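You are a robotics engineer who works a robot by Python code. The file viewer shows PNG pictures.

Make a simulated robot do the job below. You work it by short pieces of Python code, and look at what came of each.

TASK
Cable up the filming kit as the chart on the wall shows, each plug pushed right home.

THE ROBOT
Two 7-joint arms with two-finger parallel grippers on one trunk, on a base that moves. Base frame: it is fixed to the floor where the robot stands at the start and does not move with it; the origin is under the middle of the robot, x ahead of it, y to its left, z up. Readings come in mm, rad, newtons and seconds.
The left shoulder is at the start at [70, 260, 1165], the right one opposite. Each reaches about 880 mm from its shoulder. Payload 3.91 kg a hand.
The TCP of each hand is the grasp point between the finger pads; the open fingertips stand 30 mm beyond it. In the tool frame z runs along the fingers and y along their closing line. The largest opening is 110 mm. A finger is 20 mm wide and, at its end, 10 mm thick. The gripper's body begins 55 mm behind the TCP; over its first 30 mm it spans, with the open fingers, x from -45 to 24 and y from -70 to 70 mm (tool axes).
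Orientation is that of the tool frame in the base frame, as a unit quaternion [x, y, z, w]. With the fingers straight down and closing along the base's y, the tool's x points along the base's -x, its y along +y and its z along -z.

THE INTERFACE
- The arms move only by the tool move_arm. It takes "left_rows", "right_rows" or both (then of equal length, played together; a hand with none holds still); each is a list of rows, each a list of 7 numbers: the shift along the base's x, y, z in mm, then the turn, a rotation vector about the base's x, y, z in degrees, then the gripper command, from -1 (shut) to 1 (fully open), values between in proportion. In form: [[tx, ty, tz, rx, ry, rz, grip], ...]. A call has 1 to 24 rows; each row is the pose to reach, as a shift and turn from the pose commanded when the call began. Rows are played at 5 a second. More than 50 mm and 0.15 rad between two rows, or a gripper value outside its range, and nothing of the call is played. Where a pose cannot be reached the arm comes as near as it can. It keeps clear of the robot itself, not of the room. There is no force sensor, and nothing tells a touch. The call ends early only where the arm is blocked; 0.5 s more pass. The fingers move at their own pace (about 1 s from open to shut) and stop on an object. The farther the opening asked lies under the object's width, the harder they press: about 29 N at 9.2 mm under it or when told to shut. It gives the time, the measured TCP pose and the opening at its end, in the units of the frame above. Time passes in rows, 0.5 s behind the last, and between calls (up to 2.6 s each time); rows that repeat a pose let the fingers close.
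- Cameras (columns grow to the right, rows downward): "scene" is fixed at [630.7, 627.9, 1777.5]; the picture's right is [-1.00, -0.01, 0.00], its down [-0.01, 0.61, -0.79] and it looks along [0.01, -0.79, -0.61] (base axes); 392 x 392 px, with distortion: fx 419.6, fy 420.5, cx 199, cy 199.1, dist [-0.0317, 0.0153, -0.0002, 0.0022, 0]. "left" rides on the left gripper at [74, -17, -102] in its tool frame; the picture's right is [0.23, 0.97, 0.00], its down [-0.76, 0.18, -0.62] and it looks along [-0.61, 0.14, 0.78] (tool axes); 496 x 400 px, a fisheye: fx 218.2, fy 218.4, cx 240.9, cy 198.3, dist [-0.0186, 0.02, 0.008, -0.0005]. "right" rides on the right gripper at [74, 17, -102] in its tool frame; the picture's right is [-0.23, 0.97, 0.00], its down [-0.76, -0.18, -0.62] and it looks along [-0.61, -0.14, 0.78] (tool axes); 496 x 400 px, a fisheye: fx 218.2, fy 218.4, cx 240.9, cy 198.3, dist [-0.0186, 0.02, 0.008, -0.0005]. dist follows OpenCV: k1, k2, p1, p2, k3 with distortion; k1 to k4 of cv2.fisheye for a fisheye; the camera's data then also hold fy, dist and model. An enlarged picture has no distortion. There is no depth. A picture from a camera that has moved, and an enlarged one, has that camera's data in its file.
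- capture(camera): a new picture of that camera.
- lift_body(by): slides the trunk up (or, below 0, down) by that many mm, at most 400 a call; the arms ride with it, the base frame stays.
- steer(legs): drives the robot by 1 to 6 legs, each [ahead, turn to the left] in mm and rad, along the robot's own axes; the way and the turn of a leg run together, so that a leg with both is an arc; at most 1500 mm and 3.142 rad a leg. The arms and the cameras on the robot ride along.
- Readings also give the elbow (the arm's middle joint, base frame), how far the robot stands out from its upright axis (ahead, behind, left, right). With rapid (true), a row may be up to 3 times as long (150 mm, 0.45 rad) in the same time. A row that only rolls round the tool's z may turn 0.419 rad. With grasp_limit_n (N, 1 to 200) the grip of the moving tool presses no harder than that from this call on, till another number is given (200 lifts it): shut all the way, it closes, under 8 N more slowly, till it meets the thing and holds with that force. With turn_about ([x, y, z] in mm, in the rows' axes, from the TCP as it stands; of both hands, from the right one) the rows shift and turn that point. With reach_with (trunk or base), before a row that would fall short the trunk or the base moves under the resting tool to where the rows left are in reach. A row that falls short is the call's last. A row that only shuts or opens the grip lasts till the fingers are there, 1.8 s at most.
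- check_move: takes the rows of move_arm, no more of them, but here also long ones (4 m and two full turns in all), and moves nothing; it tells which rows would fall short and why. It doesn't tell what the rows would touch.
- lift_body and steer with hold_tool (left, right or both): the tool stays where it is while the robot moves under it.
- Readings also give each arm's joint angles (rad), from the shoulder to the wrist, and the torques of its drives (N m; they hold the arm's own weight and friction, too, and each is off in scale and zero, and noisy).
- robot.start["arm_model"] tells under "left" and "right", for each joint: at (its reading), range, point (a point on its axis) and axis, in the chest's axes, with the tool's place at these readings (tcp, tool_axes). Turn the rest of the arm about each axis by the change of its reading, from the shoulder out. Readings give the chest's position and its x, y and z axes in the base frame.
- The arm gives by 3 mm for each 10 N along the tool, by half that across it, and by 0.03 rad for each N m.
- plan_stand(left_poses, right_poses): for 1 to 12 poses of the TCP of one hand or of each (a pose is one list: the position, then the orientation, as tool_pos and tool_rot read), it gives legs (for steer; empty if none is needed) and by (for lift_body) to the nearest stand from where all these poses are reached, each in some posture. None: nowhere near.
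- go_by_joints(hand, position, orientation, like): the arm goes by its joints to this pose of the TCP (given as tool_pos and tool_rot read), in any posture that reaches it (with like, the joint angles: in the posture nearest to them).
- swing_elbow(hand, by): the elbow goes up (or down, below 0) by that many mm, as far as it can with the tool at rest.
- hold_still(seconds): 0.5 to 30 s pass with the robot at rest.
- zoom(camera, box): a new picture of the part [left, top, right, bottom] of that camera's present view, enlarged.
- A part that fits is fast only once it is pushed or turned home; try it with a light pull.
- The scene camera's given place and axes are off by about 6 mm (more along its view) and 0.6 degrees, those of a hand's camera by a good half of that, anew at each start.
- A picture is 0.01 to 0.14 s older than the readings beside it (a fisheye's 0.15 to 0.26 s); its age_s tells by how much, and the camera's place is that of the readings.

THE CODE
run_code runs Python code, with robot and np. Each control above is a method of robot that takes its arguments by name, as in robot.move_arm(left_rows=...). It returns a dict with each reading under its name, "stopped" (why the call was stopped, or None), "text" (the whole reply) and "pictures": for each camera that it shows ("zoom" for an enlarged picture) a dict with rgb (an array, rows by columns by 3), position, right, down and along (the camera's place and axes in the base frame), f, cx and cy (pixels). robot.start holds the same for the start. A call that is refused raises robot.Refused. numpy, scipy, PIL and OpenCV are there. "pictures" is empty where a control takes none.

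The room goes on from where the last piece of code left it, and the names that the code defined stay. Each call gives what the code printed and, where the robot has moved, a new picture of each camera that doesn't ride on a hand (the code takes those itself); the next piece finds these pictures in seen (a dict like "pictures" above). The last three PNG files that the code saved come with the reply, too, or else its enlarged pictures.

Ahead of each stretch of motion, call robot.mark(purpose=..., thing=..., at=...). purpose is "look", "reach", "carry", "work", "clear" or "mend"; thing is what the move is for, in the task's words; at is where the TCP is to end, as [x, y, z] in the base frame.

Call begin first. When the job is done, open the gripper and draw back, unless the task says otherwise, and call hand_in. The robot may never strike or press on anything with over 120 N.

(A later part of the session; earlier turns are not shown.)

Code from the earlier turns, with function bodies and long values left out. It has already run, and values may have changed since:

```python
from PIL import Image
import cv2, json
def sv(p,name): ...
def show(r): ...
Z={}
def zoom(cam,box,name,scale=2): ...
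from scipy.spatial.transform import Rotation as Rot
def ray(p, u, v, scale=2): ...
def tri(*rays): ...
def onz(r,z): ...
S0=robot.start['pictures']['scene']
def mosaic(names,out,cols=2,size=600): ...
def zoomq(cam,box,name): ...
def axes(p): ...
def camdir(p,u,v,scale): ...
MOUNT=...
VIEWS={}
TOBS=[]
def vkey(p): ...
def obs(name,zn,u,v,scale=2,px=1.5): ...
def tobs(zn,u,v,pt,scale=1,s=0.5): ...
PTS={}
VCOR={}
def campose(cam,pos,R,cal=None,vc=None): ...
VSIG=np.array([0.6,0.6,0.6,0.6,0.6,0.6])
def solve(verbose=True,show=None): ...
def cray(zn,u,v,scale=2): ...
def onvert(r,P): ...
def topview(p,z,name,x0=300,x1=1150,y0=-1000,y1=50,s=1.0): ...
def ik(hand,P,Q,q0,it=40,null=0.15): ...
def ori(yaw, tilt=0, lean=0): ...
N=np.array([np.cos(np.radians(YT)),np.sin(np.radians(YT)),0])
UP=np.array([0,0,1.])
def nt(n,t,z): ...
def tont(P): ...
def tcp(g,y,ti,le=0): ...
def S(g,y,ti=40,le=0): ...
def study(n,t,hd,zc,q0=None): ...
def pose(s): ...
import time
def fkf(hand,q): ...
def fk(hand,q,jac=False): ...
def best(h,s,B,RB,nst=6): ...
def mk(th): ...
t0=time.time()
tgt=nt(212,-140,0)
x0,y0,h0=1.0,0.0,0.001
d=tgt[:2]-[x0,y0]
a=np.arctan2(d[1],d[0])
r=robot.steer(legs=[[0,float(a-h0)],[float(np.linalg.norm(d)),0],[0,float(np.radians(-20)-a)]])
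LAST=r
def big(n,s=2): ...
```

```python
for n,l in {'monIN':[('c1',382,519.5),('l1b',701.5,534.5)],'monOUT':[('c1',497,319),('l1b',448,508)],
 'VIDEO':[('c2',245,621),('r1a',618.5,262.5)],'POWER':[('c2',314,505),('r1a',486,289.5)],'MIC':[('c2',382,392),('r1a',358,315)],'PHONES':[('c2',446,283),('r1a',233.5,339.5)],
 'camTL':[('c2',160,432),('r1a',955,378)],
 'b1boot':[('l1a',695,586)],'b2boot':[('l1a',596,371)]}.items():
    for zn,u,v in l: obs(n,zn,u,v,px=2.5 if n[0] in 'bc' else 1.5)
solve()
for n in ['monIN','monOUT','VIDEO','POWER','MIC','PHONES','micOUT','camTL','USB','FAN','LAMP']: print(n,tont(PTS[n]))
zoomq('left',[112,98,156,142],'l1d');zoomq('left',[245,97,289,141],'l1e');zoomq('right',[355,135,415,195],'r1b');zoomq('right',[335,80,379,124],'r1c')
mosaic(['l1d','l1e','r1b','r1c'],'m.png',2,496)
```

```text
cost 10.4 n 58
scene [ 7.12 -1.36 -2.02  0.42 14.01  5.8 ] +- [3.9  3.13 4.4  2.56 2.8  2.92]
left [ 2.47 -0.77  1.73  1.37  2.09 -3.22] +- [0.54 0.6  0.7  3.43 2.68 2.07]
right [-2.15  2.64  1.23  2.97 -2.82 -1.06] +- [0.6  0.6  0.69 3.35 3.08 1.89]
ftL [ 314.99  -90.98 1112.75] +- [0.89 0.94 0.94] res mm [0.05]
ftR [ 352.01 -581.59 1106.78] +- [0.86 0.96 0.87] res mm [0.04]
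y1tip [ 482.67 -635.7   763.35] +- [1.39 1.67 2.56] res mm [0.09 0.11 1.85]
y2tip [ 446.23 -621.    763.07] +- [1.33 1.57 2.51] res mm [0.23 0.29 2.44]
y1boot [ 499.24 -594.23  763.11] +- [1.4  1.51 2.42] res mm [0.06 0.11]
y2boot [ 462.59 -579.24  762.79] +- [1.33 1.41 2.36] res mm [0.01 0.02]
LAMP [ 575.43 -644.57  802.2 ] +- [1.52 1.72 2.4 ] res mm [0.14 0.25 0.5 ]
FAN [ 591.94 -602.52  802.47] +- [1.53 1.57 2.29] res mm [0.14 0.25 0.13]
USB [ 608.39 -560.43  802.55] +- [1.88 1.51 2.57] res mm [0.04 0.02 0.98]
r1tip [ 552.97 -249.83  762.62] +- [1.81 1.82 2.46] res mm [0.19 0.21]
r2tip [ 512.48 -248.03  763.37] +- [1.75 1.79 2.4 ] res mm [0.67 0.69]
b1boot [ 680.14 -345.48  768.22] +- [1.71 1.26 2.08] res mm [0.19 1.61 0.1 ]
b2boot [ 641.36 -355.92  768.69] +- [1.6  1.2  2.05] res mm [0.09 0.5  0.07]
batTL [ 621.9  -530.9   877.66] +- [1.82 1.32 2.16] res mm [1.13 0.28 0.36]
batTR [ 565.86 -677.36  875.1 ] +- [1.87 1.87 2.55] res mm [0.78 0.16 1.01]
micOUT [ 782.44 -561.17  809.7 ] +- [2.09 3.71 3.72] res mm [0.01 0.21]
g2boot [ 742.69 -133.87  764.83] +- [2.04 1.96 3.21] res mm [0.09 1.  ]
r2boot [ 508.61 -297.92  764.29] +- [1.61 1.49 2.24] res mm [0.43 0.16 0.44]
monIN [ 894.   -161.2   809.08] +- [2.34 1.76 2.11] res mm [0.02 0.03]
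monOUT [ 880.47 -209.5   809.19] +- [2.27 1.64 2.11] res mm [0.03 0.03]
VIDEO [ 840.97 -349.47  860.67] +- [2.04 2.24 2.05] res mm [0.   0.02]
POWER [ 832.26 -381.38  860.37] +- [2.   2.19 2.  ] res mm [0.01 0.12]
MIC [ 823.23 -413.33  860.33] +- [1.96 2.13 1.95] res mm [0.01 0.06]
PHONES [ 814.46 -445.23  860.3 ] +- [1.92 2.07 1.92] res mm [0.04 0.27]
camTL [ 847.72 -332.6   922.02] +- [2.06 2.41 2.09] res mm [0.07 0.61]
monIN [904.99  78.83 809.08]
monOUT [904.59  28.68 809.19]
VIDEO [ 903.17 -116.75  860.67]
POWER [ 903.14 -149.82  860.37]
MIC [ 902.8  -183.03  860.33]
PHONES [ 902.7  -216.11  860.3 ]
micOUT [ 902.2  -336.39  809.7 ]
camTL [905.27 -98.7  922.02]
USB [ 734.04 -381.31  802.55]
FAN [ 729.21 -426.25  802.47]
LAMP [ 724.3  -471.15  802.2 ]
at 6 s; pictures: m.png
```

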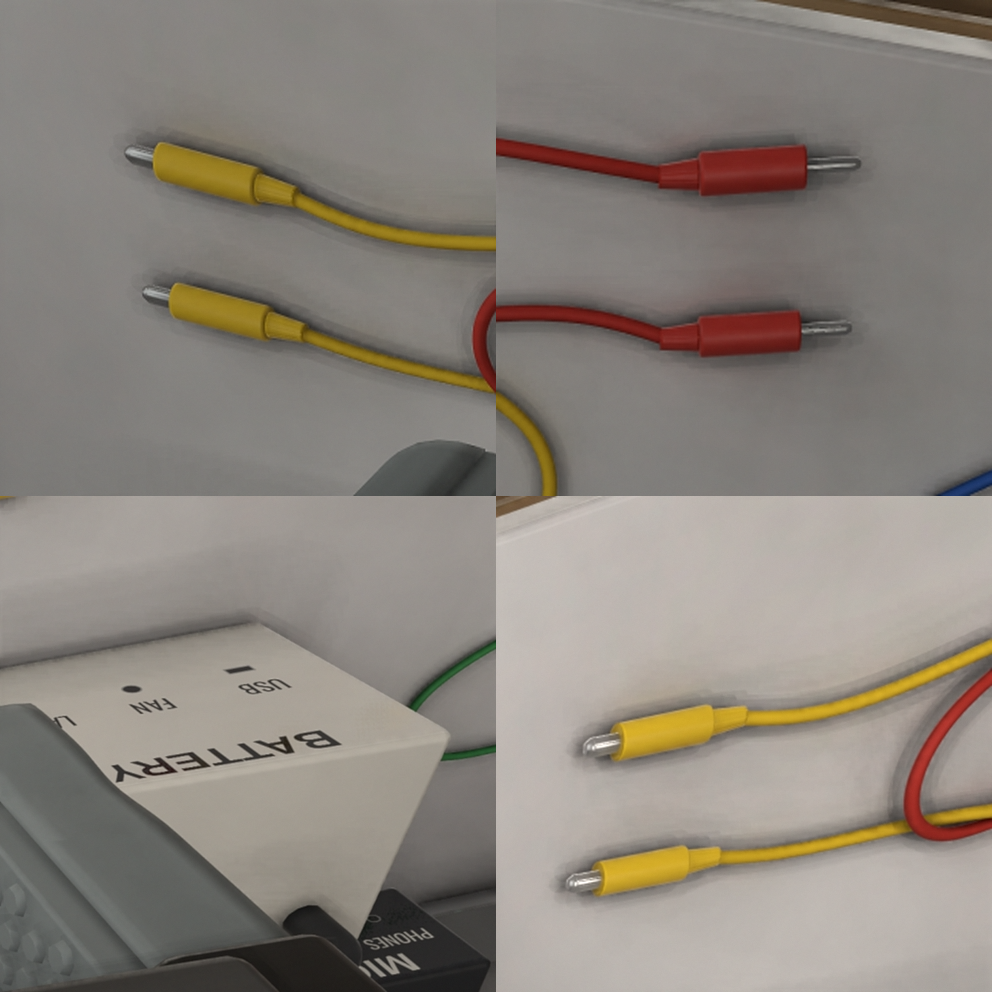

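```python
for n,l in {'y1tip':[('l1d',142,292)],'y2tip':[('l1d',124,152)],'y1boot':[('l1d',304,332)],'y2boot':[('l1d',296,198)],
 'r2tip':[('l1e',861-496,163)],'r1tip':[('l1e',852-496,327)],'r2boot':[('l1e',660-496,177)],
 'USB':[('r1b',239,670-496)],'FAN':[('r1b',132,689-496)],'batTL':[('r1b',447,735-496)],'micPH':[('r1b',373,917-496)]}.items():
    for zn,u,v in l: obs(n,zn,u,v,scale=1,px=1.3)
for n,l in {'y1tip':[('r1c',566-496,884-496)],'y2tip':[('r1c',583-496,749-496)],'y1boot':[('r1c',720-496,856-496)],'y2boot':[('r1c',747-496,716-496)]}.items():
    for zn,u,v in l: obs(n,zn,u,v,scale=1,px=1.3)
obs('micPH','c2',609,226)
solve()
def onplane(r,nrm,c):
    o,d=r; return o+d*(c-o@nrm)/(d@nrm)
for nm,(zn,u,v) in dict(monTL=('c1',250,520),monBL=('c1',292,747),monTR=('c1',545,18),camBL=('c2',208,767),camBR=('c2',482,305),micTL=('c2',545,130),micBL=('c2',572,366)).items():
    print(nm,tont(onplane(cray(zn,u,v),N,903.5)))
print('gripper frame end',onz(cray('g1',300,349),1143.1+55)-[314.6,-36,0],onz(cray('g1',566,350),1143.1+55)-[314.6,-36,0])
print('side box',onplane(cray('g1',120,170),np.array([1.,0,0]),314.6+45)-[314.6,-36,1143.1])
print('finger step',onplane(cray('g1',443,638),np.array([1.,0,0]),314.6-10)-[314.6,-36,1143.1],'tip outer',onplane(cray('g1',394,736),np.array([1.,0,0]),314.6-9)-[314.6,-36,1143.1],'block',onplane(cray('g1',512,463),np.array([1.,0,0]),314.6-12)-[314.6,-36,1143.1])
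for nm,pts in dict(b2=[(354,454),(386,505),(541,448),(513,391)],b1=[(465,663),(494,713),(644,659),(617,606)]).items():
    W=np.array([onz(cray('l1a',u,v),778.5) for u,v in pts]); print(nm,W.mean(0),np.linalg.norm(W-np.roll(W,1,0),axis=1),np.degrees(np.arctan2(*((W[0]+W[1]-W[2]-W[3])[[1,0]]))))
B=np.array(LAST['chest position']);RB=np.array(LAST['chest axes']).T
for th in (35,45):
  for nm,s in dict(b1=S((685,-367,772),-75,th),V=S((822,-344,860),-15,th,90),V2=S((770,-330,860),-15,th,90),b2=S((660,-376,765),-75,th),IN=S((875,-156,809),-15,th)).items():
    o=best('left',s,B,RB); print(th,nm,[('%.2f'%a[0],a[1],np.round(a[2])) for a in o[:1]])
```

```text
cost 15.2 n 74
scene [ 6.08 -1.42 -2.37  0.67 14.78  6.46] +- [3.43 2.68 3.73 2.09 2.52 2.69]
left [ 2.5  -0.92  1.66  0.39  1.76 -2.29] +- [0.5  0.57 0.66 3.22 2.37 1.55]
right [-2.09  2.39  1.37  1.46 -2.98 -1.19] +- [0.53 0.55 0.65 3.03 2.67 1.76]
ftL [ 315.13  -91.04 1112.75] +- [0.88 0.93 0.93] res mm [0.06]
ftR [ 351.8  -581.68 1107.02] +- [0.78 0.95 0.83] res mm [0.07]
y1tip [ 482.29 -635.98  763.35] +- [1.28 1.08 1.54] res mm [0.13 0.73 2.1  0.11 0.48]
y2tip [ 445.85 -621.15  763.34] +- [1.22 1.03 1.5 ] res mm [0.11 0.77 2.64 0.13 0.33]
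y1boot [ 499.18 -593.59  764.23] +- [1.28 1.07 1.51] res mm [0.15 0.5  0.2  0.35]
y2boot [ 462.81 -578.5   764.24] +- [1.23 1.02 1.47] res mm [0.37 0.74 0.17 0.27]
LAMP [ 575.24 -644.36  802.88] +- [1.43 1.47 1.77] res mm [0.14 0.25 0.13]
FAN [ 591.75 -602.22  803.27] +- [1.4  1.2  1.53] res mm [0.16 0.3  0.5  0.12]
USB [ 608.31 -560.35  803.23] +- [1.63 1.22 1.79] res mm [0.03 0.09 1.31 0.12]
r1tip [ 553.14 -250.41  762.62] +- [1.44 1.1  2.04] res mm [0.32 0.41 0.03]
r2tip [ 512.49 -248.24  763.43] +- [1.35 1.07 2.03] res mm [0.52 0.83 0.02]
b1boot [ 680.2  -345.62  768.57] +- [1.55 1.09 1.64] res mm [0.11 1.62 0.09]
b2boot [ 641.39 -356.01  769.04] +- [1.47 1.04 1.59] res mm [0.18 0.5  0.11]
batTL [ 622.01 -531.13  877.32] +- [1.54 1.15 1.6 ] res mm [1.53 0.41 0.06 0.4 ]
batTR [ 565.59 -677.08  875.71] +- [1.77 1.6  2.15] res mm [0.67 0.14 0.9 ]
micOUT [ 782.36 -561.52  810.1 ] +- [1.88 3.38 3.19] res mm [0.03 0.37]
g2boot [ 743.02 -134.02  765.25] +- [1.79 1.84 2.83] res mm [0.09 0.96]
r2boot [ 509.32 -297.6   764.72] +- [1.32 0.97 1.87] res mm [0.81 0.93 0.65 0.11]
monIN [ 894.31 -161.53  809.47] +- [1.99 1.53 1.84] res mm [0.02 0.02]
monOUT [ 880.73 -209.83  809.58] +- [1.94 1.43 1.81] res mm [0.02 0.02]
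VIDEO [ 841.17 -350.06  860.83] +- [1.82 1.78 1.86] res mm [0.02 0.14]
POWER [ 832.42 -381.95  860.56] +- [1.79 1.74 1.82] res mm [0.04 0.3 ]
MIC [ 823.36 -413.89  860.55] +- [1.76 1.7  1.78] res mm [0.04 0.27]
PHONES [ 814.55 -445.78  860.56] +- [1.73 1.66 1.75] res mm [0.01 0.04]
camTL [ 847.93 -333.17  922.2 ] +- [1.83 1.99 1.93] res mm [0.06 0.56]
micPH [ 793.16 -522.62  810.28] +- [1.75 1.68 1.85] res mm [0.6  0.06]
monTL [903.5  120.78 859.9 ]
monBL [903.5  123.5  799.45]
monTR [903.5   -4.94 859.08]
camBL [903.5  -95.54 844.08]
camBR [ 903.5  -233.16  841.07]
micTL [ 903.5  -271.16  855.71]
micBL [ 903.5  -273.55  790.98]
gripper frame end [  22.82   55.68 1198.1 ] [ -22.36   55.88 1198.1 ]
side box [45.   16.48 60.69]
finger step [-10.    69.87  -0.72] tip outer [ -9.    66.13 -30.05] block [-12.    69.79  42.  ]
b2 [ 646.21 -378.11  778.5 ] [25.42  9.62 24.72 10.17] -73.42005674831539
b1 [ 684.42 -367.62  778.5 ] [25.11 10.08 24.87 10.34] -73.19552890860486
35 b1 [('0.76', array([ 1.32,  0.4 , -1.75,  1.76, -0.71, -0.45, -1.41]), array([418., 380., -94.]))]
35 V [('1.02', array([ 0.89,  0.62, -1.49,  1.47,  0.34,  0.13, -0.5 ]), array([ 325.,  455., -203.]))]
35 V2 [('0.84', array([ 0.81,  0.69, -1.49,  1.67,  0.38,  0.03, -0.6 ]), array([ 299.,  477., -212.]))]
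35 b2 [('0.72', array([ 1.29,  0.37, -1.74,  1.79, -0.72, -0.52, -1.38]), array([ 418.,  368., -106.]))]
35 IN [('0.49', array([ 1.46,  0.66, -1.78,  1.68, -0.97, -0.65, -0.6 ]), array([385., 469., -41.]))]
45 b1 [('0.72', array([ 0.96,  0.5 , -1.33,  1.8 , -0.69, -0.56, -1.79]), array([ 358.,  414., -194.]))]
45 V [('0.95', array([ 0.83,  0.6 , -1.47,  1.56,  0.45, -0.1 , -0.59]), array([ 316.,  448., -221.]))]
45 V2 [('0.77', array([ 0.74,  0.65, -1.47,  1.75,  0.51, -0.18, -0.71]), array([ 289.,  465., -233.]))]
45 b2 [('0.68', array([ 0.91,  0.47, -1.32,  1.83, -0.69, -0.64, -1.79]), array([ 353.,  404., -209.]))]
45 IN [('0.66', array([ 1.36,  0.72, -1.73,  1.77, -0.8 , -0.89, -0.72]), array([367., 487., -69.]))]
at 6 s; pictures: none, as the robot has not moved
```

```python
from math import comb
def rd(r,h): return np.array(r[h+'_tool_pos'],float),Rot.from_quat(r[h+'_tool_rot']).as_matrix()
CMD={h:list(rd(LAST,h))+[1.0] for h in ('left','right')}
def gv(w): return float(np.clip(w/55.-1,-1,1))
def bez(pts,s):
    n=len(pts)-1; return sum(comb(n,i)*s**i*(1-s)**(n-i)*np.array(p,float) for i,p in enumerate(pts))
def sstep(x,a=0,b=1):
    x=np.clip((x-a)/(b-a),0,1); return x*x*(3-2*x)
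def lin(x,a=0,b=1): return float(np.clip((x-a)/(b-a),0,1))
def plan(fun,vmax=42,wmax=0.135,acc=14,ease=True):
    # fun(s)->(P,Q,grip), s 0..1; returns poses spaced within the row limits, eased at both ends
    ss=np.linspace(0,1,401); PP=[fun(s) for s in ss]
    c=[0]
    for a,b in zip(PP[:-1],PP[1:]):
        c.append(c[-1]+max(np.linalg.norm(b[0]-a[0])/vmax,Rot.from_matrix(b[1]@a[1].T).magnitude()/wmax,1e-9))
    c=np.array(c); L=c[-1]; n=1
    while True:
        w=np.ones(n)
        if ease:
            k=np.arange(n); w=np.minimum(1,np.minimum((k+1)/2.5,(n-k)/3.2))
        if w.sum()>=L: break
        n+=1
    return [fun(float(np.interp(x,c,ss))) for x in np.cumsum(w)/w.sum()*L]
def torows(h,poses,base=None):
    P0,Q0=(CMD[h][0],CMD[h][1]) if base is None else base
    return [[float(x) for x in np.r_[P-P0,Rot.from_matrix(Q@Q0.T).as_rotvec(degrees=True),g]] for P,Q,g in poses]
def check(h,poses):
    st=max(1,int(np.ceil(len(poses)/24))); ps=poses[::-1][::st][::-1]
    return robot.check_move(**{h+'_rows':torows(h,ps)})['text']
LOG=[]
def play(h,poses,**kw):
    global LAST
    for i in range(0,len(poses),24):
        ps=poses[i:i+24]
        r=robot.move_arm(**{h+'_rows':torows(h,ps)},**kw); LAST=r
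        CMD[h]=[ps[-1][0].copy(),ps[-1][1].copy(),ps[-1][2]]
        P,Q=rd(r,h); LOG.append((h,CMD[h],r))
        if r['stopped']: print('STOPPED',r['text']); return r
    print(h,'rows',len(poses),'at',P,'err',P-CMD[h][0],'rot err deg',Rot.from_matrix(Q@CMD[h][1].T).as_rotvec(degrees=True),'w',r[h+'_gripper_width'],'q',np.array(r[h+'_joint angles']),'tq',np.array(r[h+'_joint torques']))
    return r
def curve(h,ctrl,Q1=None,g1=None,rot=(0,1),gr=(0,1),start=None,**kw):
    P0,Q0,g0=CMD[h] if start is None else start
    Q1=Q0 if Q1 is None else Q1; g1=g0 if g1 is None else g1
    rv=Rot.from_matrix(Q1@Q0.T).as_rotvec(); pts=[P0]+[np.array(c,float) for c in ctrl]
    return plan(lambda s:(bez(pts,s),Rot.from_rotvec(rv*lin(s,*rot)).as_matrix()@Q0,g0+(g1-g0)*lin(s,*gr)),**kw)
def hd(y): return np.array([np.cos(np.radians(y)),np.sin(np.radians(y)),0])
APEX=np.array([-10,0,30.])   # lowest corner of the pads when the hand tilts forward
ZT=758.7
def pickpose(shoulder,yaw,th,back,hgt):
    Q=ori(yaw,th); A=np.array([shoulder[0],shoulder[1],ZT+hgt])-hd(yaw)*back
    return A-Q@APEX,Q
def cap(h,name):
    p=robot.capture(camera=h)['pictures'][h]; p['cam']=h; Z[name]=p; return p
def proj(p,X):
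    k=vkey(p); P,Q=campose(*VIEWS[k],None,VCOR.get(k)); c=(np.atleast_2d(X)-P)@Q
    K=np.array([[p['f'],0,p['cx']],[0,p.get('fy',p['f']),p['cy']],[0,0,1.]])
    if p.get('model')=='fisheye':
        r=np.hypot(c[:,0],c[:,1]); th=np.arctan2(r,c[:,2]); d=p['dist']; td=th*(1+d[0]*th**2+d[1]*th**4+d[2]*th**6+d[3]*th**8)
        uv=np.c_[K[0,0]*td*c[:,0]/r+K[0,2],K[1,1]*td*c[:,1]/r+K[1,2]]
    else: uv=cv2.projectPoints(c,np.zeros(3),np.zeros(3),K,np.array(p.get('dist',np.zeros(5)),float))[0][:,0]
    return uv[0] if np.ndim(X)==1 else uv
def zat(cam,X,half,name,full=None):
    p=full if full is not None else (S0 if cam=='scene' else cap(cam,'_'+cam))
    u,v=proj(p,np.array(X,float)); H,W=p['rgb'].shape[:2]
    u=np.clip(u,half,W-half);v=np.clip(v,half,H-half)
    return zoomq(cam,[u-half,v-half,u+half,v+half],name)
sh=np.array([684.4,-367.6,0])+hd(-73.2)*12.5
Pg,Qg=pickpose(sh,-73.2,45,17,6.5)
hov=Pg+UP*55-hd(-73.2)*25
ps=curve('left',[[600,-300,1040],hov+UP*70-hd(-73.2)*30,hov],Qg,gv(32),rot=(0,0.9))
print(len(ps),check('left',ps))
```

```text
20 every row is in reach
at 6 s; pictures: scene
```

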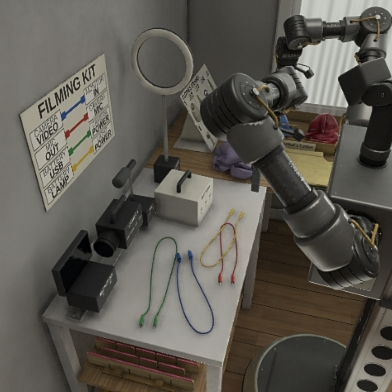

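```python
robot.mark(purpose='reach',thing='blue cable plug',at=[float(x) for x in Pg])
r=play('left',ps)
p=cap('left','L2'); sv(p,'l.png'); P,Q=rd(r,'left'); print('cam in tool',Q.T@(p['position']-P),Q.T@(p['position']-CMD['left'][0]))
zat('left',[668,-372,770],38,'L2a',p);big('L2a')
```

```text
left rows 20 at [ 670.7 -326.3  848.5] err [-1.09 -0.48  0.02] rot err deg [ 0.09 -0.34 -0.02] w 32.0 q [ 1.31  0.56 -1.68  1.99 -0.6  -0.56 -1.45] tq [20.3   0.93  6.64  3.4   1.   -0.04 -0.04]
cam in tool [ 73.67 -16.87 -99.71] [ 73.79 -15.69 -99.63]
at 10 s; pictures: scene, l.png, L2a.png
```

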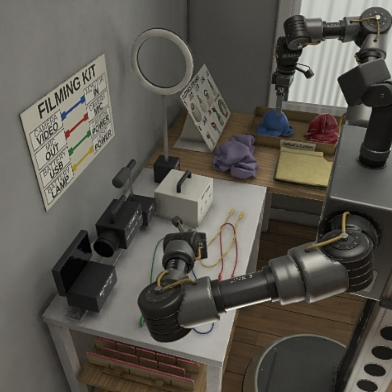

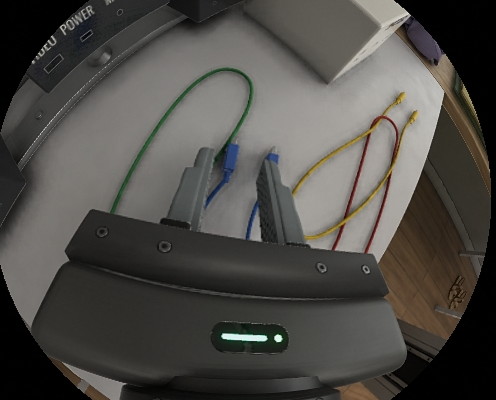

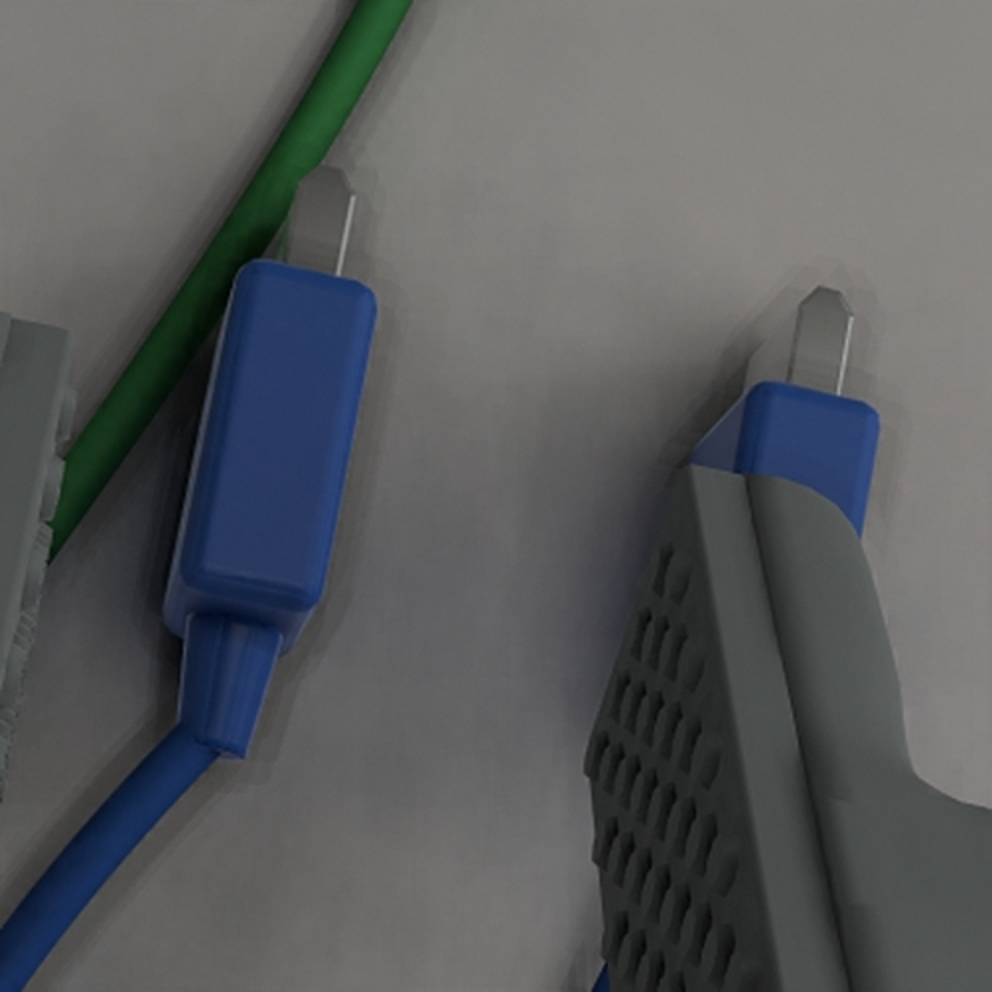

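```python
p=Z['L2']
zat('left',PTS['VIDEO']*.5+PTS['POWER']*.5,38,'L2b',p); zat('left',PTS['y1boot']*.5+PTS['y2tip']*.5,24,'L2c',p);zat('left',PTS['FAN'],24,'L2d',p);zat('left',PTS['MIC'],16,'L2e',p);zoomq('left',[185,135,225,175],'L2f')
big('L2b');mosaic(['L2c','L2d','L2e','L2f'],'m.png',2,496)
print([Z[k]['position'] for k in ['L2','L2a','L2b','L2c']])
print(proj(Z['L2b'],PTS['VIDEO'])*2,proj(Z['L2b'],PTS['POWER'])*2)
```

```text
[array([ 680.8, -304. ,  971.2]), array([ 680.8, -304. ,  971.2]), array([ 680.8, -304. ,  971.2]), array([ 680.8, -304. ,  971.2])]
[477.09 750.74] [672.06 635.86]
at 10 s; pictures: L2b.png, m.png
```

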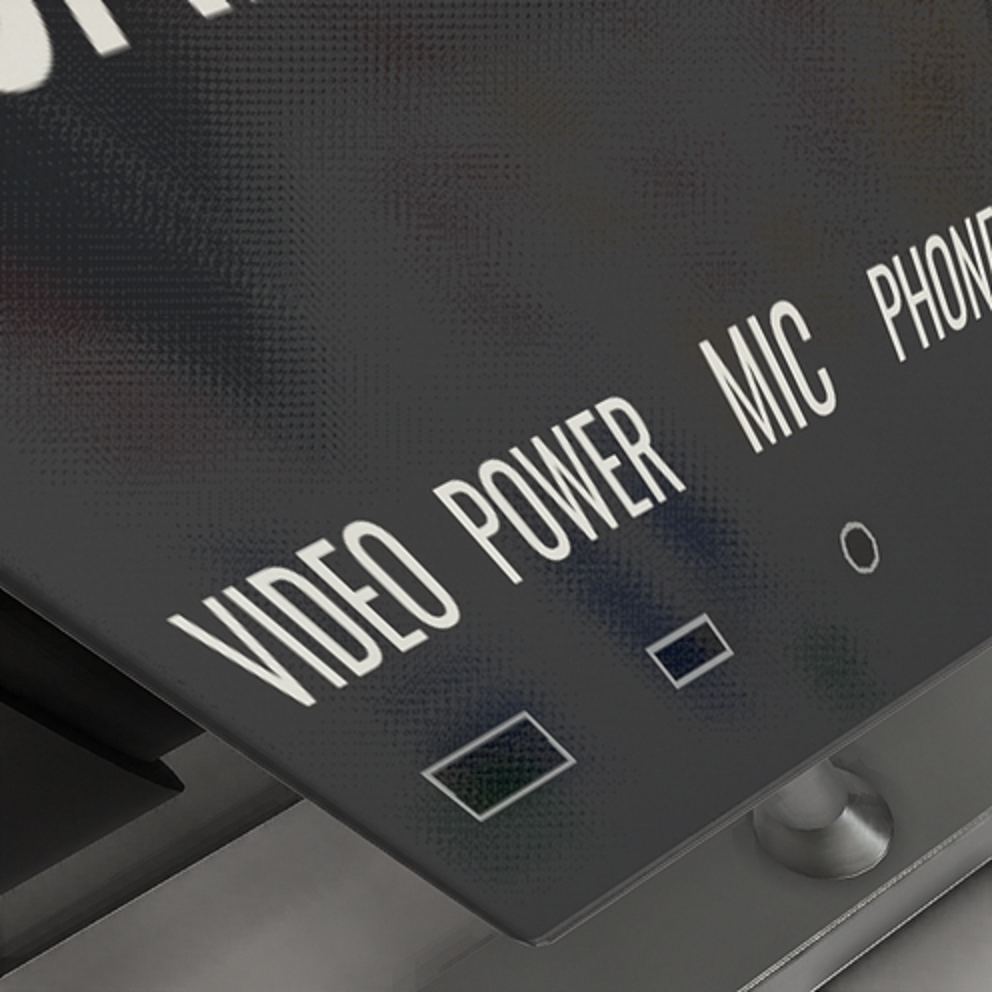

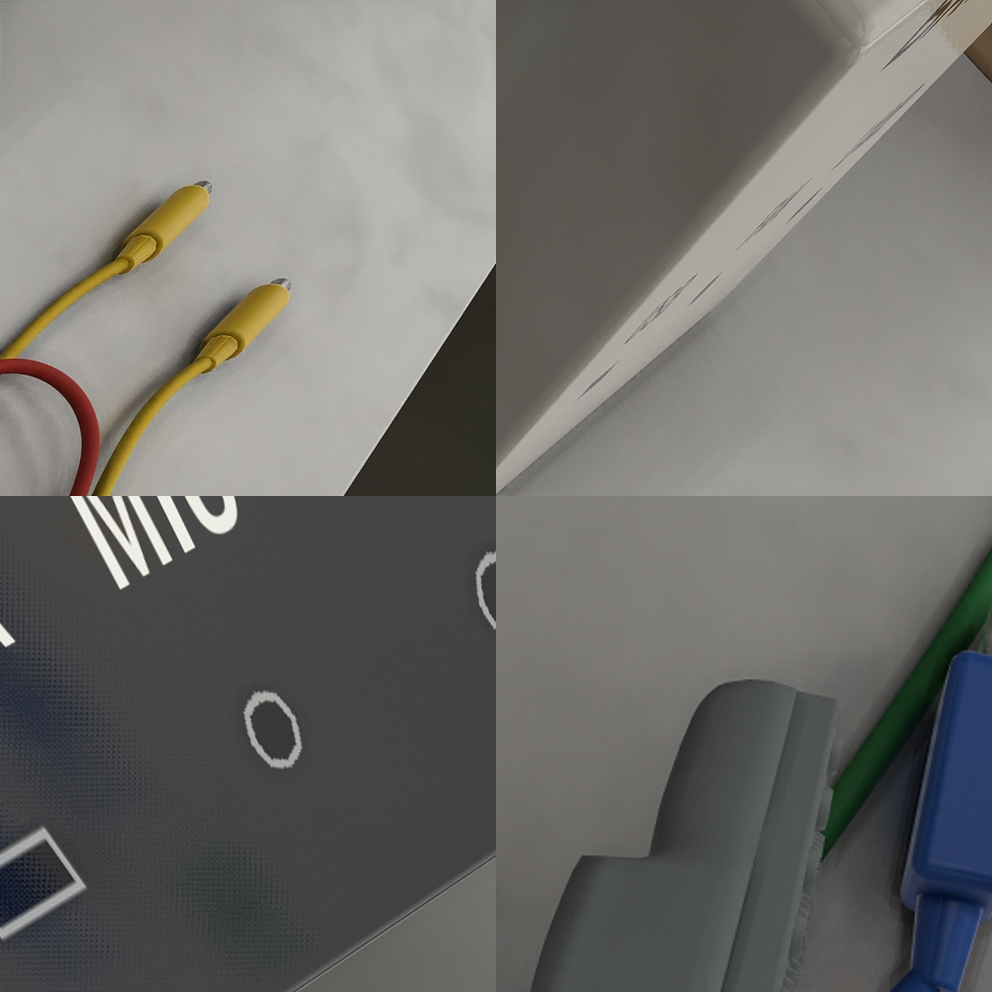

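```python
def diagx(c):
    c=np.array(c,float); h=np.c_[c,np.ones(4)]; x=np.cross(np.cross(h[0],h[2]),np.cross(h[1],h[3])); return x[:2]/x[2]
obs('VIDEO','L2b',*diagx([(421,774),(526,711),(576,762),(480,822)]));obs('POWER','L2b',*diagx([(646,653),(707,613),(734,652),(677,689)]));obs('MIC','L2e',272.5,729.5-496,1)
obs('y1boot','L2c',124,263,1);obs('y2boot','L2c',206,364,1);obs('y1tip','L2c',209,184,1,2);obs('y2tip','L2c',286,281,1,2)
obs('USB','L2d',597-496,383,1,2.5);obs('FAN','L2d',705-496,289,1,2.5);obs('LAMP','L2d',805-496,206,1,2.5)
obs('b1boot','L2a',212,741,2,5)
obs('b1tipT','L2a',328,166,2,4);obs('b1tipT','l1a',420,697,2,3);obs('b1tipT','a2',192,261,2,2)
obs('b2tipT','L2a',828,287,2,4);obs('b2tipT','l1a',309,489,2,3);obs('b2tipT','a2',372,227,2,2)
tobs('L2a',692,465,[10,16,30],2);tobs('L2a',584,772,[-10,16,30],2);tobs('L2f',836-496,698-496,[10,-16,30],1)
VSIG[:]=[1,1,1,1,1,1]
solve()
print(VCOR[vkey(Z['L2'])])
for c,pt,dd,s in TOBS:
    P_,Q_=campose(c,*MOUNT[c]); d=Q_@dd; w=pt-P_; print(c,pt,(P_+d*(w@d))-pt)
for zz in (778.0,779.0):
    W=np.array([onz(cray('L2a',u,v),zz) for u,v in [(238,257),(378,283),(322,610),(180,588)]]); print(W.mean(0),np.linalg.norm(W-np.roll(W,1,0),axis=1),np.degrees(np.arctan2(*((W[0]+W[1]-W[2]-W[3])[[1,0]]))))
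print('VIDEO size',[tont(onplane(cray('L2b',u,v),N,PTS['VIDEO']@N)) for u,v in [(421,774),(526,711),(576,762),(480,822)]])
P,Q=rd(r,'left'); print(Rot.from_matrix((Q@MOUNT['left'][1]).T@axes(p)).as_rotvec()*1000)
f=fk('left',np.array(r['left_joint angles'])); RB=np.array(r['chest axes']).T; print(RB@f[0]+r['chest position'],P)
```

```text
cost 24.5 n 91
scene [ 6.07 -0.43 -1.84  1.09 14.8   5.19] +- [2.94 2.39 2.8  1.77 2.05 1.89]
left [ 2.57 -1.11  1.95  0.7   0.66 -2.28] +- [0.35 0.42 0.63 2.32 1.59 1.67]
right [-1.81  2.33  1.37  1.09 -4.53 -2.8 ] +- [0.46 0.51 0.66 2.69 2.09 1.85]
ftL [ 315.18  -90.97 1112.66] +- [0.86 0.92 0.92] res mm [0.07]
ftR [ 352.06 -581.67 1106.91] +- [0.72 0.94 0.79] res mm [0.07]
y1tip [ 482.08 -636.97  762.57] +- [0.81 0.9  1.2 ] res mm [0.14 0.66 2.08 0.08 0.44 0.8 ]
y2tip [ 445.63 -622.16  762.49] +- [0.78 0.89 1.18] res mm [0.15 0.67 2.6  0.08 0.27 0.58]
y1boot [ 499.19 -594.69  762.98] +- [0.79 0.86 1.16] res mm [0.27 0.42 0.38 0.43 0.81]
y2boot [ 462.68 -579.54  763.07] +- [0.76 0.85 1.14] res mm [0.35 0.75 0.05 0.37 0.44]
LAMP [ 575.09 -645.15  802.09] +- [0.94 1.23 1.35] res mm [0.2  0.19 0.37 0.42]
FAN [ 591.65 -603.07  802.34] +- [0.9  0.93 1.18] res mm [0.17 0.27 0.24 0.07 0.23]
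USB [ 607.99 -561.1   802.25] +- [0.98 0.92 1.23] res mm [0.24 0.09 1.02 0.33 0.58]
r1tip [ 552.75 -250.96  761.55] +- [1.01 0.84 1.89] res mm [0.26 0.23 0.02]
r2tip [ 512.09 -248.8   762.41] +- [0.93 0.84 1.9 ] res mm [0.47 0.71 0.01]
b1boot [ 679.63 -346.29  767.74] +- [0.89 0.76 1.33] res mm [0.47 1.55 0.09 0.36]
b2boot [ 641.11 -356.57  767.97] +- [0.9  0.79 1.34] res mm [0.2  0.39 0.11]
batTL [ 622.03 -531.77  876.26] +- [1.21 0.91 1.39] res mm [1.6  0.5  0.54 0.47]
batTR [ 565.65 -677.96  874.89] +- [1.51 1.46 1.99] res mm [0.75 0.16 0.52]
micOUT [ 782.34 -562.15  808.97] +- [1.3  3.42 3.  ] res mm [0.02 0.32]
g2boot [ 742.59 -134.22  764.38] +- [1.22 1.73 2.58] res mm [0.03 0.38]
r2boot [ 508.92 -298.18  763.86] +- [0.89 0.76 1.79] res mm [0.79 1.19 0.33 0.11]
monIN [ 894.06 -161.91  808.02] +- [1.32 1.08 1.46] res mm [0.05 0.05]
monOUT [ 880.5  -210.22  808.18] +- [1.28 1.02 1.43] res mm [0.05 0.05]
VIDEO [ 841.09 -350.64  859.29] +- [1.17 0.97 1.26] res mm [0.08 0.17 0.25]
POWER [ 832.38 -382.67  859.01] +- [1.15 0.99 1.27] res mm [0.02 0.28 0.12]
MIC [ 823.33 -414.65  859.09] +- [1.12 0.99 1.25] res mm [0.04 0.22 0.03]
PHONES [ 814.54 -446.47  859.17] +- [1.1  1.12 1.31] res mm [0.01 0.06]
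camTL [ 847.92 -333.8   920.7 ] +- [1.26 1.46 1.51] res mm [0.08 0.72]
micPH [ 793.15 -523.39  808.94] +- [1.1  1.2  1.43] res mm [0.53 0.06]
b1tipT [ 691.35 -389.77  772.82] +- [0.89 0.82 1.36] res mm [0.19 0.26 0.19]
b2tipT [ 652.58 -400.44  772.89] +- [0.82 0.79 1.29] res mm [0.07 0.16 0.18]
[-0.07  0.5   0.89  0.4  -0.25 -0.9 ]
left [ 10. -55.  30.] [-0.04 -0.11 -0.06]
left [-10. -55.  30.] [ 0.7  -0.18  0.39]
left [10. 55. 30.] [-0.29 -0.23 -0.02]
left [-10.  55.  30.] [0.27 0.06 0.14]
right [ 10. -55.  30.] [-0.14  0.1  -0.02]
right [-10. -55.  30.] [ 0.54 -0.15  0.26]
right [10. 55. 30.] [-0.39  0.01 -0.19]
right [-10.  55.  30.] [0.12 0.02 0.07]
left [10. 16. 30.] [-0.04  0.79 -0.21]
left [-10.  16.  30.] [-0.48  0.51 -0.44]
left [ 10. -16.  30.] [ 0.01 -0.97 -0.01]
[ 685.16 -367.36  778.  ] [25.4  10.55 25.27 10.49] -73.18717413614777
[ 685.13 -367.05  779.  ] [25.27 10.5  25.14 10.43] -73.18717413614766
VIDEO size [array([ 903.6 , -109.35,  862.52]), array([ 903.6 , -126.14,  862.45]), array([ 903.6 , -125.95,  855.63]), array([ 903.6 , -109.29,  855.7 ])]
[ 0.37 -0.35  1.49]
[ 671.8  -327.61  847.57] [ 670.7 -326.3  848.5]
at 10 s; pictures: none, as the robot has not moved
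```

```python
for i,(c,pt,dd,s) in enumerate(TOBS):
    pt[1]+=0.8*np.sign(pt[1]); pt[0]=9.6*np.sign(pt[0])
solve(show=['b1boot','b2boot','y1boot','y2boot','VIDEO'])
def toolpose(name):
    p=Z[name]; k=vkey(p); c,pos,R=VIEWS[k]; vc=VCOR.get(k,np.zeros(6))
    R=Rot.from_rotvec(vc[3:]*1e-3).as_matrix()@R; Q=R@MOUNT[c][1].T
    return pos+vc[:3]-Q@MOUNT[c][0],Q
Pe,Qe=toolpose('L2'); print(Pe,CMD['left'][0],Rot.from_matrix(Qe@CMD['left'][1].T).as_rotvec(degrees=True))
ZT=757.8
W=np.array([onz(cray('L2a',u,v),ZT+19.7) for u,v in [(238,257),(378,283),(322,610),(180,588)]]); print(W.mean(0))
sh=W[:2].mean(0)
Pg,Qg=pickpose(sh,-73.2,45,17,6.5)
Pg=Pg+(CMD['left'][0]-Pe)*0.7
ps=curve('left',[Pg+UP*22,Pg],Qg,gv(24),vmax=30)
ps+=[(Pg,Qg,-1.)]
print(Pg,len(ps))
robot.mark(purpose='reach',thing='blue cable plug',at=[float(x) for x in Pg])
r=play('left',ps)
p=cap('left','L3'); sv(p,'l.png'); P,Q=rd(r,'left'); print('cam in tool',Q.T@(p['position']-P))
zoomq('left',[205,110,275,180],'L3a');big('L3a')
```

```text
cost 21.2 n 91
scene [ 5.56  0.39 -1.91  2.18 15.38  5.66] +- [2.91 2.38 2.8  1.76 2.03 1.88]
left [ 2.63 -0.77  0.11  0.24  1.15 -2.42] +- [0.34 0.43 0.63 2.31 1.59 1.65]
right [-1.84  2.56 -0.42  0.44 -4.33 -3.09] +- [0.46 0.51 0.65 2.68 2.08 1.83]
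y1boot [ 498.87 -594.33  764.41] +- [0.79 0.86 1.15] res mm [0.24 0.44 0.36 0.42 0.79]
y2boot [ 462.35 -579.18  764.48] +- [0.76 0.84 1.13] res mm [0.31 0.78 0.06 0.35 0.39]
b1boot [ 679.36 -345.8   769.25] +- [0.89 0.76 1.31] res mm [0.47 1.52 0.09 0.36]
b2boot [ 640.85 -356.11  769.41] +- [0.9  0.79 1.33] res mm [0.26 0.34 0.14]
VIDEO [ 840.64 -350.09  860.84] +- [1.17 0.96 1.24] res mm [0.08 0.15 0.23]
[ 670.87 -327.25  847.25] [ 671.79 -325.82  848.48] [ 0.1  -0.4  -0.15]
[ 684.97 -367.52  777.5 ]
[ 680.31 -348.95  793.45] 5
left rows 5 at [ 679.7 -350.   793.1] err [-0.61 -1.05 -0.35] rot err deg [ 0.09 -0.34 -0.02] w 9.5 q [ 1.2   0.5  -1.7   1.83 -0.48 -0.55 -1.61] tq [20.25  0.59  6.4   4.24  1.05  0.16 -0.08]
cam in tool [  74.63  -17.5  -101.15]
at 12 s; pictures: scene, l.png, L3a.png
```

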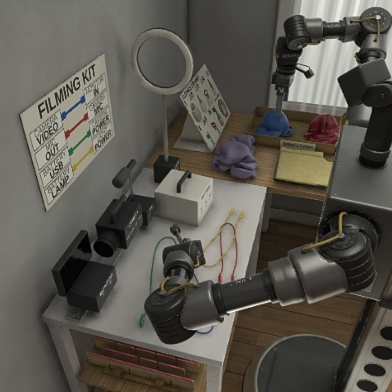

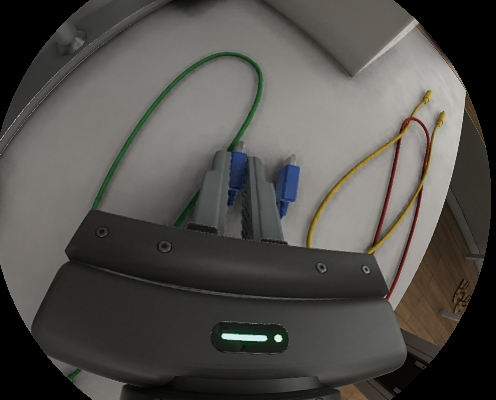

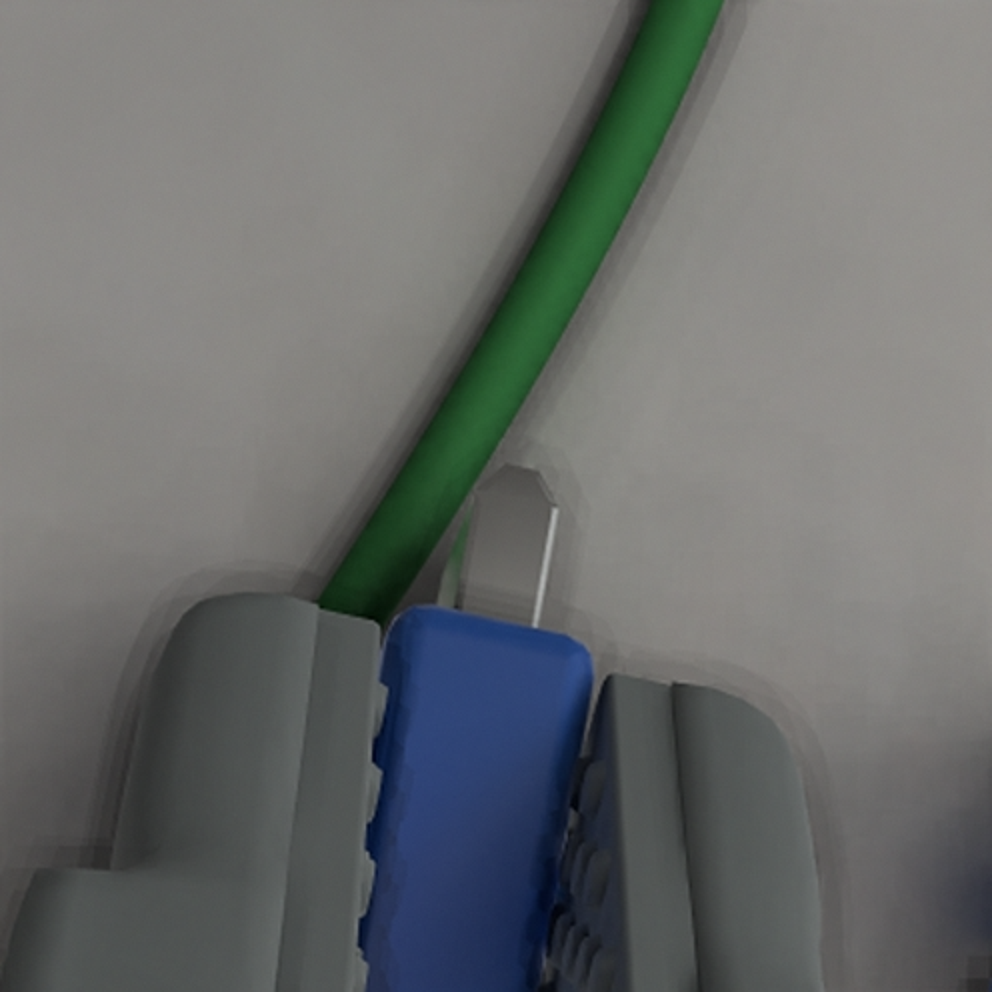

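```python
p=Z['L3']
zat('left',PTS['b2boot']*.5+PTS['b2tipT']*.5,38,'L3b',p);zat('left',PTS['y1boot']*.5+PTS['y2tip']*.5,22,'L3c',p);zat('left',PTS['VIDEO']*.5+PTS['MIC']*.5,30,'L3d',p)
big('L3b');mosaic(['L3c','L3d'],'m.png',2,496)
```

```text
at 12 s; pictures: L3b.png, m.png
```

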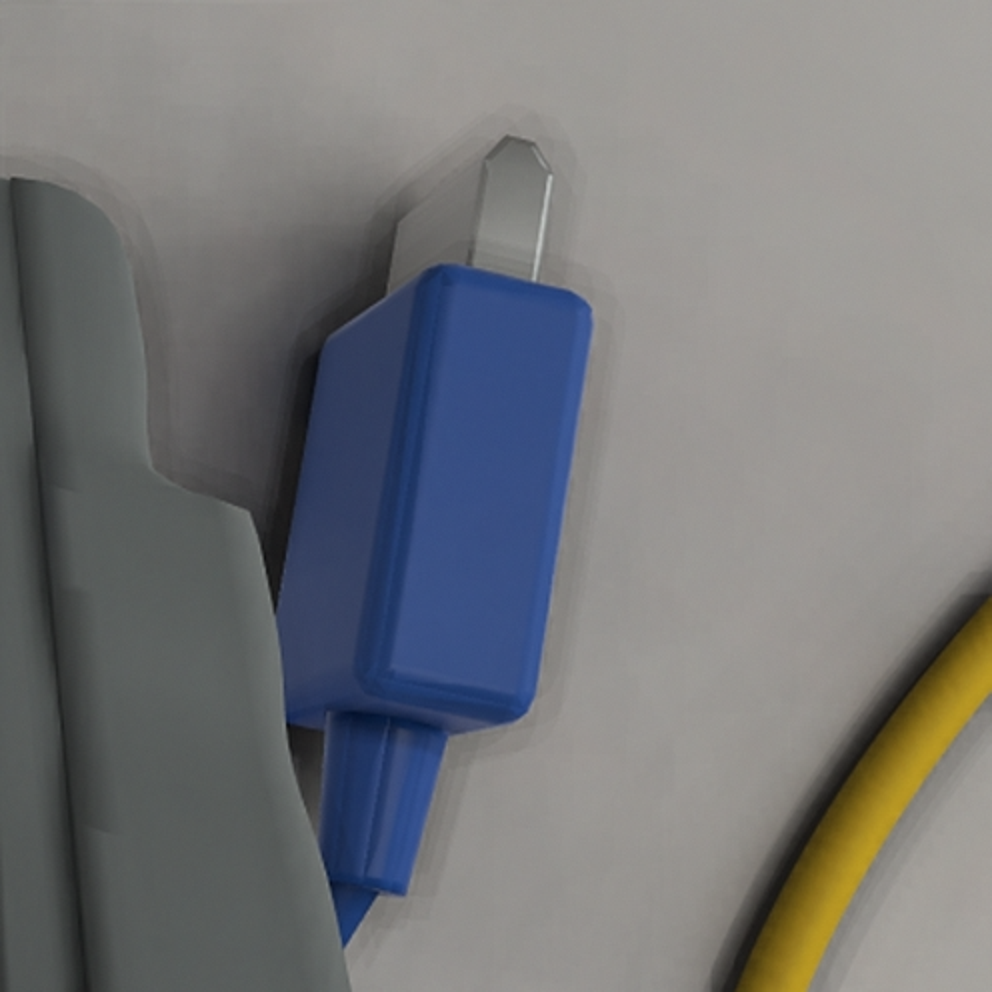

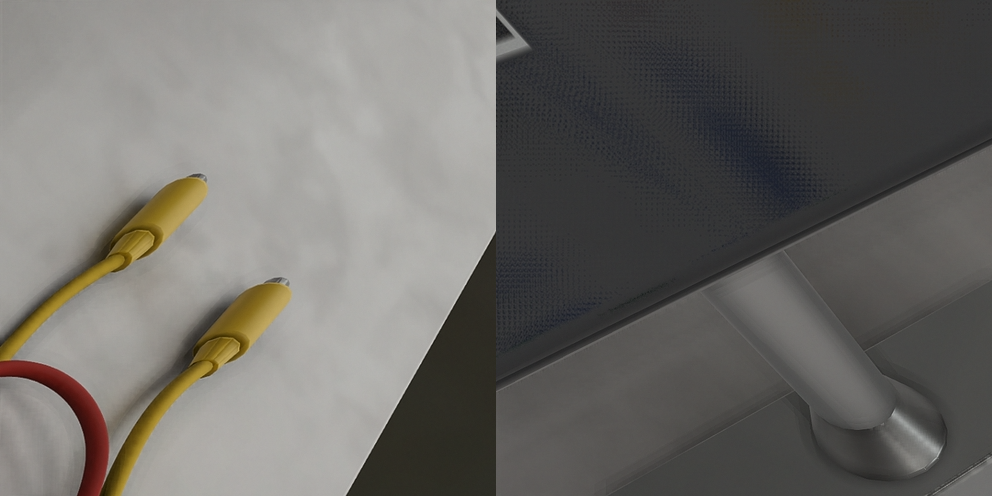

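```python
obs('b2tipT','L3b',520,137,2,3);obs('b2boot','L3b',366,884,2,5);obs('y1boot','L3c',116,261,1);obs('y2boot','L3c',205,368,1)
solve(show=['b1boot','b2boot','y1boot','y2boot','VIDEO','b1tipT','b2tipT','POWER','MIC','PHONES'])
ZT=PTS['b2boot'][2]-10; print('ZT',ZT)
Pe,Qe=toolpose('L3'); print(Pe,Pe-CMD['left'][0],Rot.from_matrix(Qe@CMD['left'][1].T).as_rotvec(degrees=True))
tt=onz(cray('L3a',521,466),PTS['b2tipT'][2]); s_=onz(cray('L3a',493,621),ZT+19.5)
print(tt,s_, 'metal w',np.linalg.norm(onz(cray('L3a',471,497),ZT+17)-onz(cray('L3a',557,510),ZT+17)))
tip=tt.copy(); tip[2]=ZT+10; TIP=Qe.T@(tip-Pe); s_[2]=ZT+10; SHO=Qe.T@(s_-Pe); AX=Qe.T@hd(-73.3); print(TIP,SHO,AX,(TIP-SHO)@AX)
e=[onz(cray('L3a',u,v),ZT+17) for u,v in [(556,510),(537,627)]]; print('edge heading',np.degrees(np.arctan2(*(e[0]-e[1])[[1,0]])))
fc=PTS['VIDEO']-PTS['PHONES']; print('face yaw',np.degrees(np.arctan2(-fc[0],fc[1])),[np.degrees(np.arctan2(-(PTS[a]-PTS[b])[0],(PTS[a]-PTS[b])[1])) for a,b in [('monIN','monOUT'),('monIN','micPH'),('USB','LAMP')]])
```

```text
cost 23.2 n 95
scene [ 5.74 -0.14 -2.79  1.66 14.97  5.67] +- [2.85 2.36 2.5  1.71 1.99 1.75]
left [ 2.59 -0.82  0.09 -0.19  1.42 -2.05] +- [0.33 0.42 0.62 2.21 1.5  1.63]
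right [-1.83  2.5  -0.41  0.04 -4.38 -3.14] +- [0.46 0.5  0.65 2.59 2.04 1.82]
y1boot [ 499.34 -594.55  763.73] +- [0.7  0.8  1.01] res mm [0.36 0.39 0.44 0.5  0.56 0.83]
y2boot [ 462.68 -579.31  763.97] +- [0.68 0.79 1.  ] res mm [0.33 0.78 0.05 0.34 0.28 0.37]
b1boot [ 679.81 -345.63  768.95] +- [0.74 0.68 1.2 ] res mm [0.45 1.48 0.12 0.37]
b2boot [ 641.07 -355.82  769.38] +- [0.67 0.64 1.1 ] res mm [0.38 0.3  0.1  0.07]
VIDEO [ 841.18 -350.03  860.52] +- [0.98 0.88 1.14] res mm [0.08 0.15 0.25]
POWER [ 832.47 -382.05  860.25] +- [0.96 0.91 1.15] res mm [0.03 0.29 0.14]
MIC [ 823.42 -414.    860.33] +- [0.94 0.91 1.12] res mm [0.03 0.27 0.02]
PHONES [ 814.63 -445.9   860.39] +- [0.92 1.05 1.2 ] res mm [0. 0.]
b1tipT [ 691.53 -389.11  774.06] +- [0.73 0.74 1.23] res mm [0.19 0.25 0.21]
b2tipT [ 652.73 -399.76  774.06] +- [0.66 0.69 1.13] res mm [0.08 0.2  0.18 0.04]
ZT 759.3759998573639
[ 679.98 -350.88  793.26] [-0.33 -1.93 -0.19] [ 0.15 -0.43 -0.12]
[ 691.31 -389.14  774.06] [ 688.86 -379.09  778.88] metal w 4.5669433515407665
[11.35  0.31 45.1 ] [ 4.04 -0.22 37.81] [ 0.71 -0.    0.71] 10.32664629328585
edge heading -72.93550507271853
face yaw -15.480190359058293 [np.float64(-15.630600776737442), np.float64(-15.565144365793255), np.float64(-21.38362724544693)]
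at 12 s; pictures: none, as the robot has not moved
```

```python
YT=-15.55; N=hd(YT); TT=hd(YT+90)
TIP=np.array([11.35,0,45.1])
Q1=ori(YT,45,90); P1=PTS['VIDEO']-N*15-Q1@TIP
P0=CMD['left'][0]
ps=curve('left',[P0+UP*70,P1-N*70+UP*10,P1],Q1,rot=(0.08,0.88),vmax=35,wmax=0.13)
for P,Q,g in ps:
    cam=P+Q@np.array([74,-17,-102]); lo=min((P+Q@np.array([x,y,z]))[2] for x in(-24,24) for y in(-57,57) for z in(-55,-85))
    print(tont(P+Q@TIP),tont(cam),round(lo))
txt=check('left',ps); print(txt)
```

```text
[ 770.77 -186.58  783.48] [ 753.18 -127.04  931.79] 829
[ 772.18 -185.62  794.36] [ 758.02 -115.54  938.37] 832
[ 774.59 -183.61  805.64] [764.01 -99.84 942.47] 832
[ 777.81 -180.46  815.86] [769.61 -83.67 943.99] 831
[ 781.84 -176.34  825.05] [774.77 -67.38 943.08] 829
[ 786.65 -171.37  833.21] [779.47 -51.32 939.92] 826
[ 792.25 -165.72  840.36] [783.69 -35.82 934.72] 823
[ 798.62 -159.53  846.51] [787.45 -21.2  927.7 ] 820
[ 805.75 -152.97  851.68] [790.78  -7.77 919.1 ] 817
[ 813.61 -146.2   855.88] [793.72   4.2  909.16] 815
[ 822.2  -139.38  859.15] [796.34  14.44 898.14] 812
[ 831.5 -132.7  861.5] [798.73  22.74 886.32] 810
[ 841.5  -126.33  862.98] [800.98  28.88 873.97] 808
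[ 852.16 -120.44  863.6 ] [803.21  32.69 861.33] 807
[ 862.76 -115.54  863.46] [805.39  34.01 849.48] 806
[ 878.44 -112.25  861.96] [818.73  36.07 844.96] 805
[ 889.23 -111.71  860.52] [829.51  36.6  843.52] 804
every row is in reach
at 12 s; pictures: scene
```

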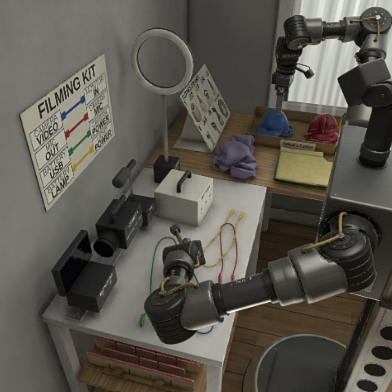

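```python
robot.mark(purpose='carry',thing='blue plug to camera VIDEO',at=[float(x) for x in P1])
r=play('left',ps)
p=cap('left','L4'); sv(p,'l.png')
X=PTS['VIDEO']-N*10
zat('left',X,38,'L4a',p);big('L4a')
zat('scene',X,16,'L4s');zat('right',X,16,'L4r');mosaic(['L4s','L4r'],'m.png',2,496)
```

```text
left rows 17 at [ 794.5 -313.1  860.1] err [-0.17 -0.78 -0.42] rot err deg [ 0.02 -0.08 -0.2 ] w 9.5 q [ 0.68  0.61 -1.23  1.63  0.29 -0.08 -0.71] tq [18.38  3.76  5.75  7.13  1.15  0.83 -0.17]
at 16 s; pictures: scene, l.png, L4a.png, m.png
```

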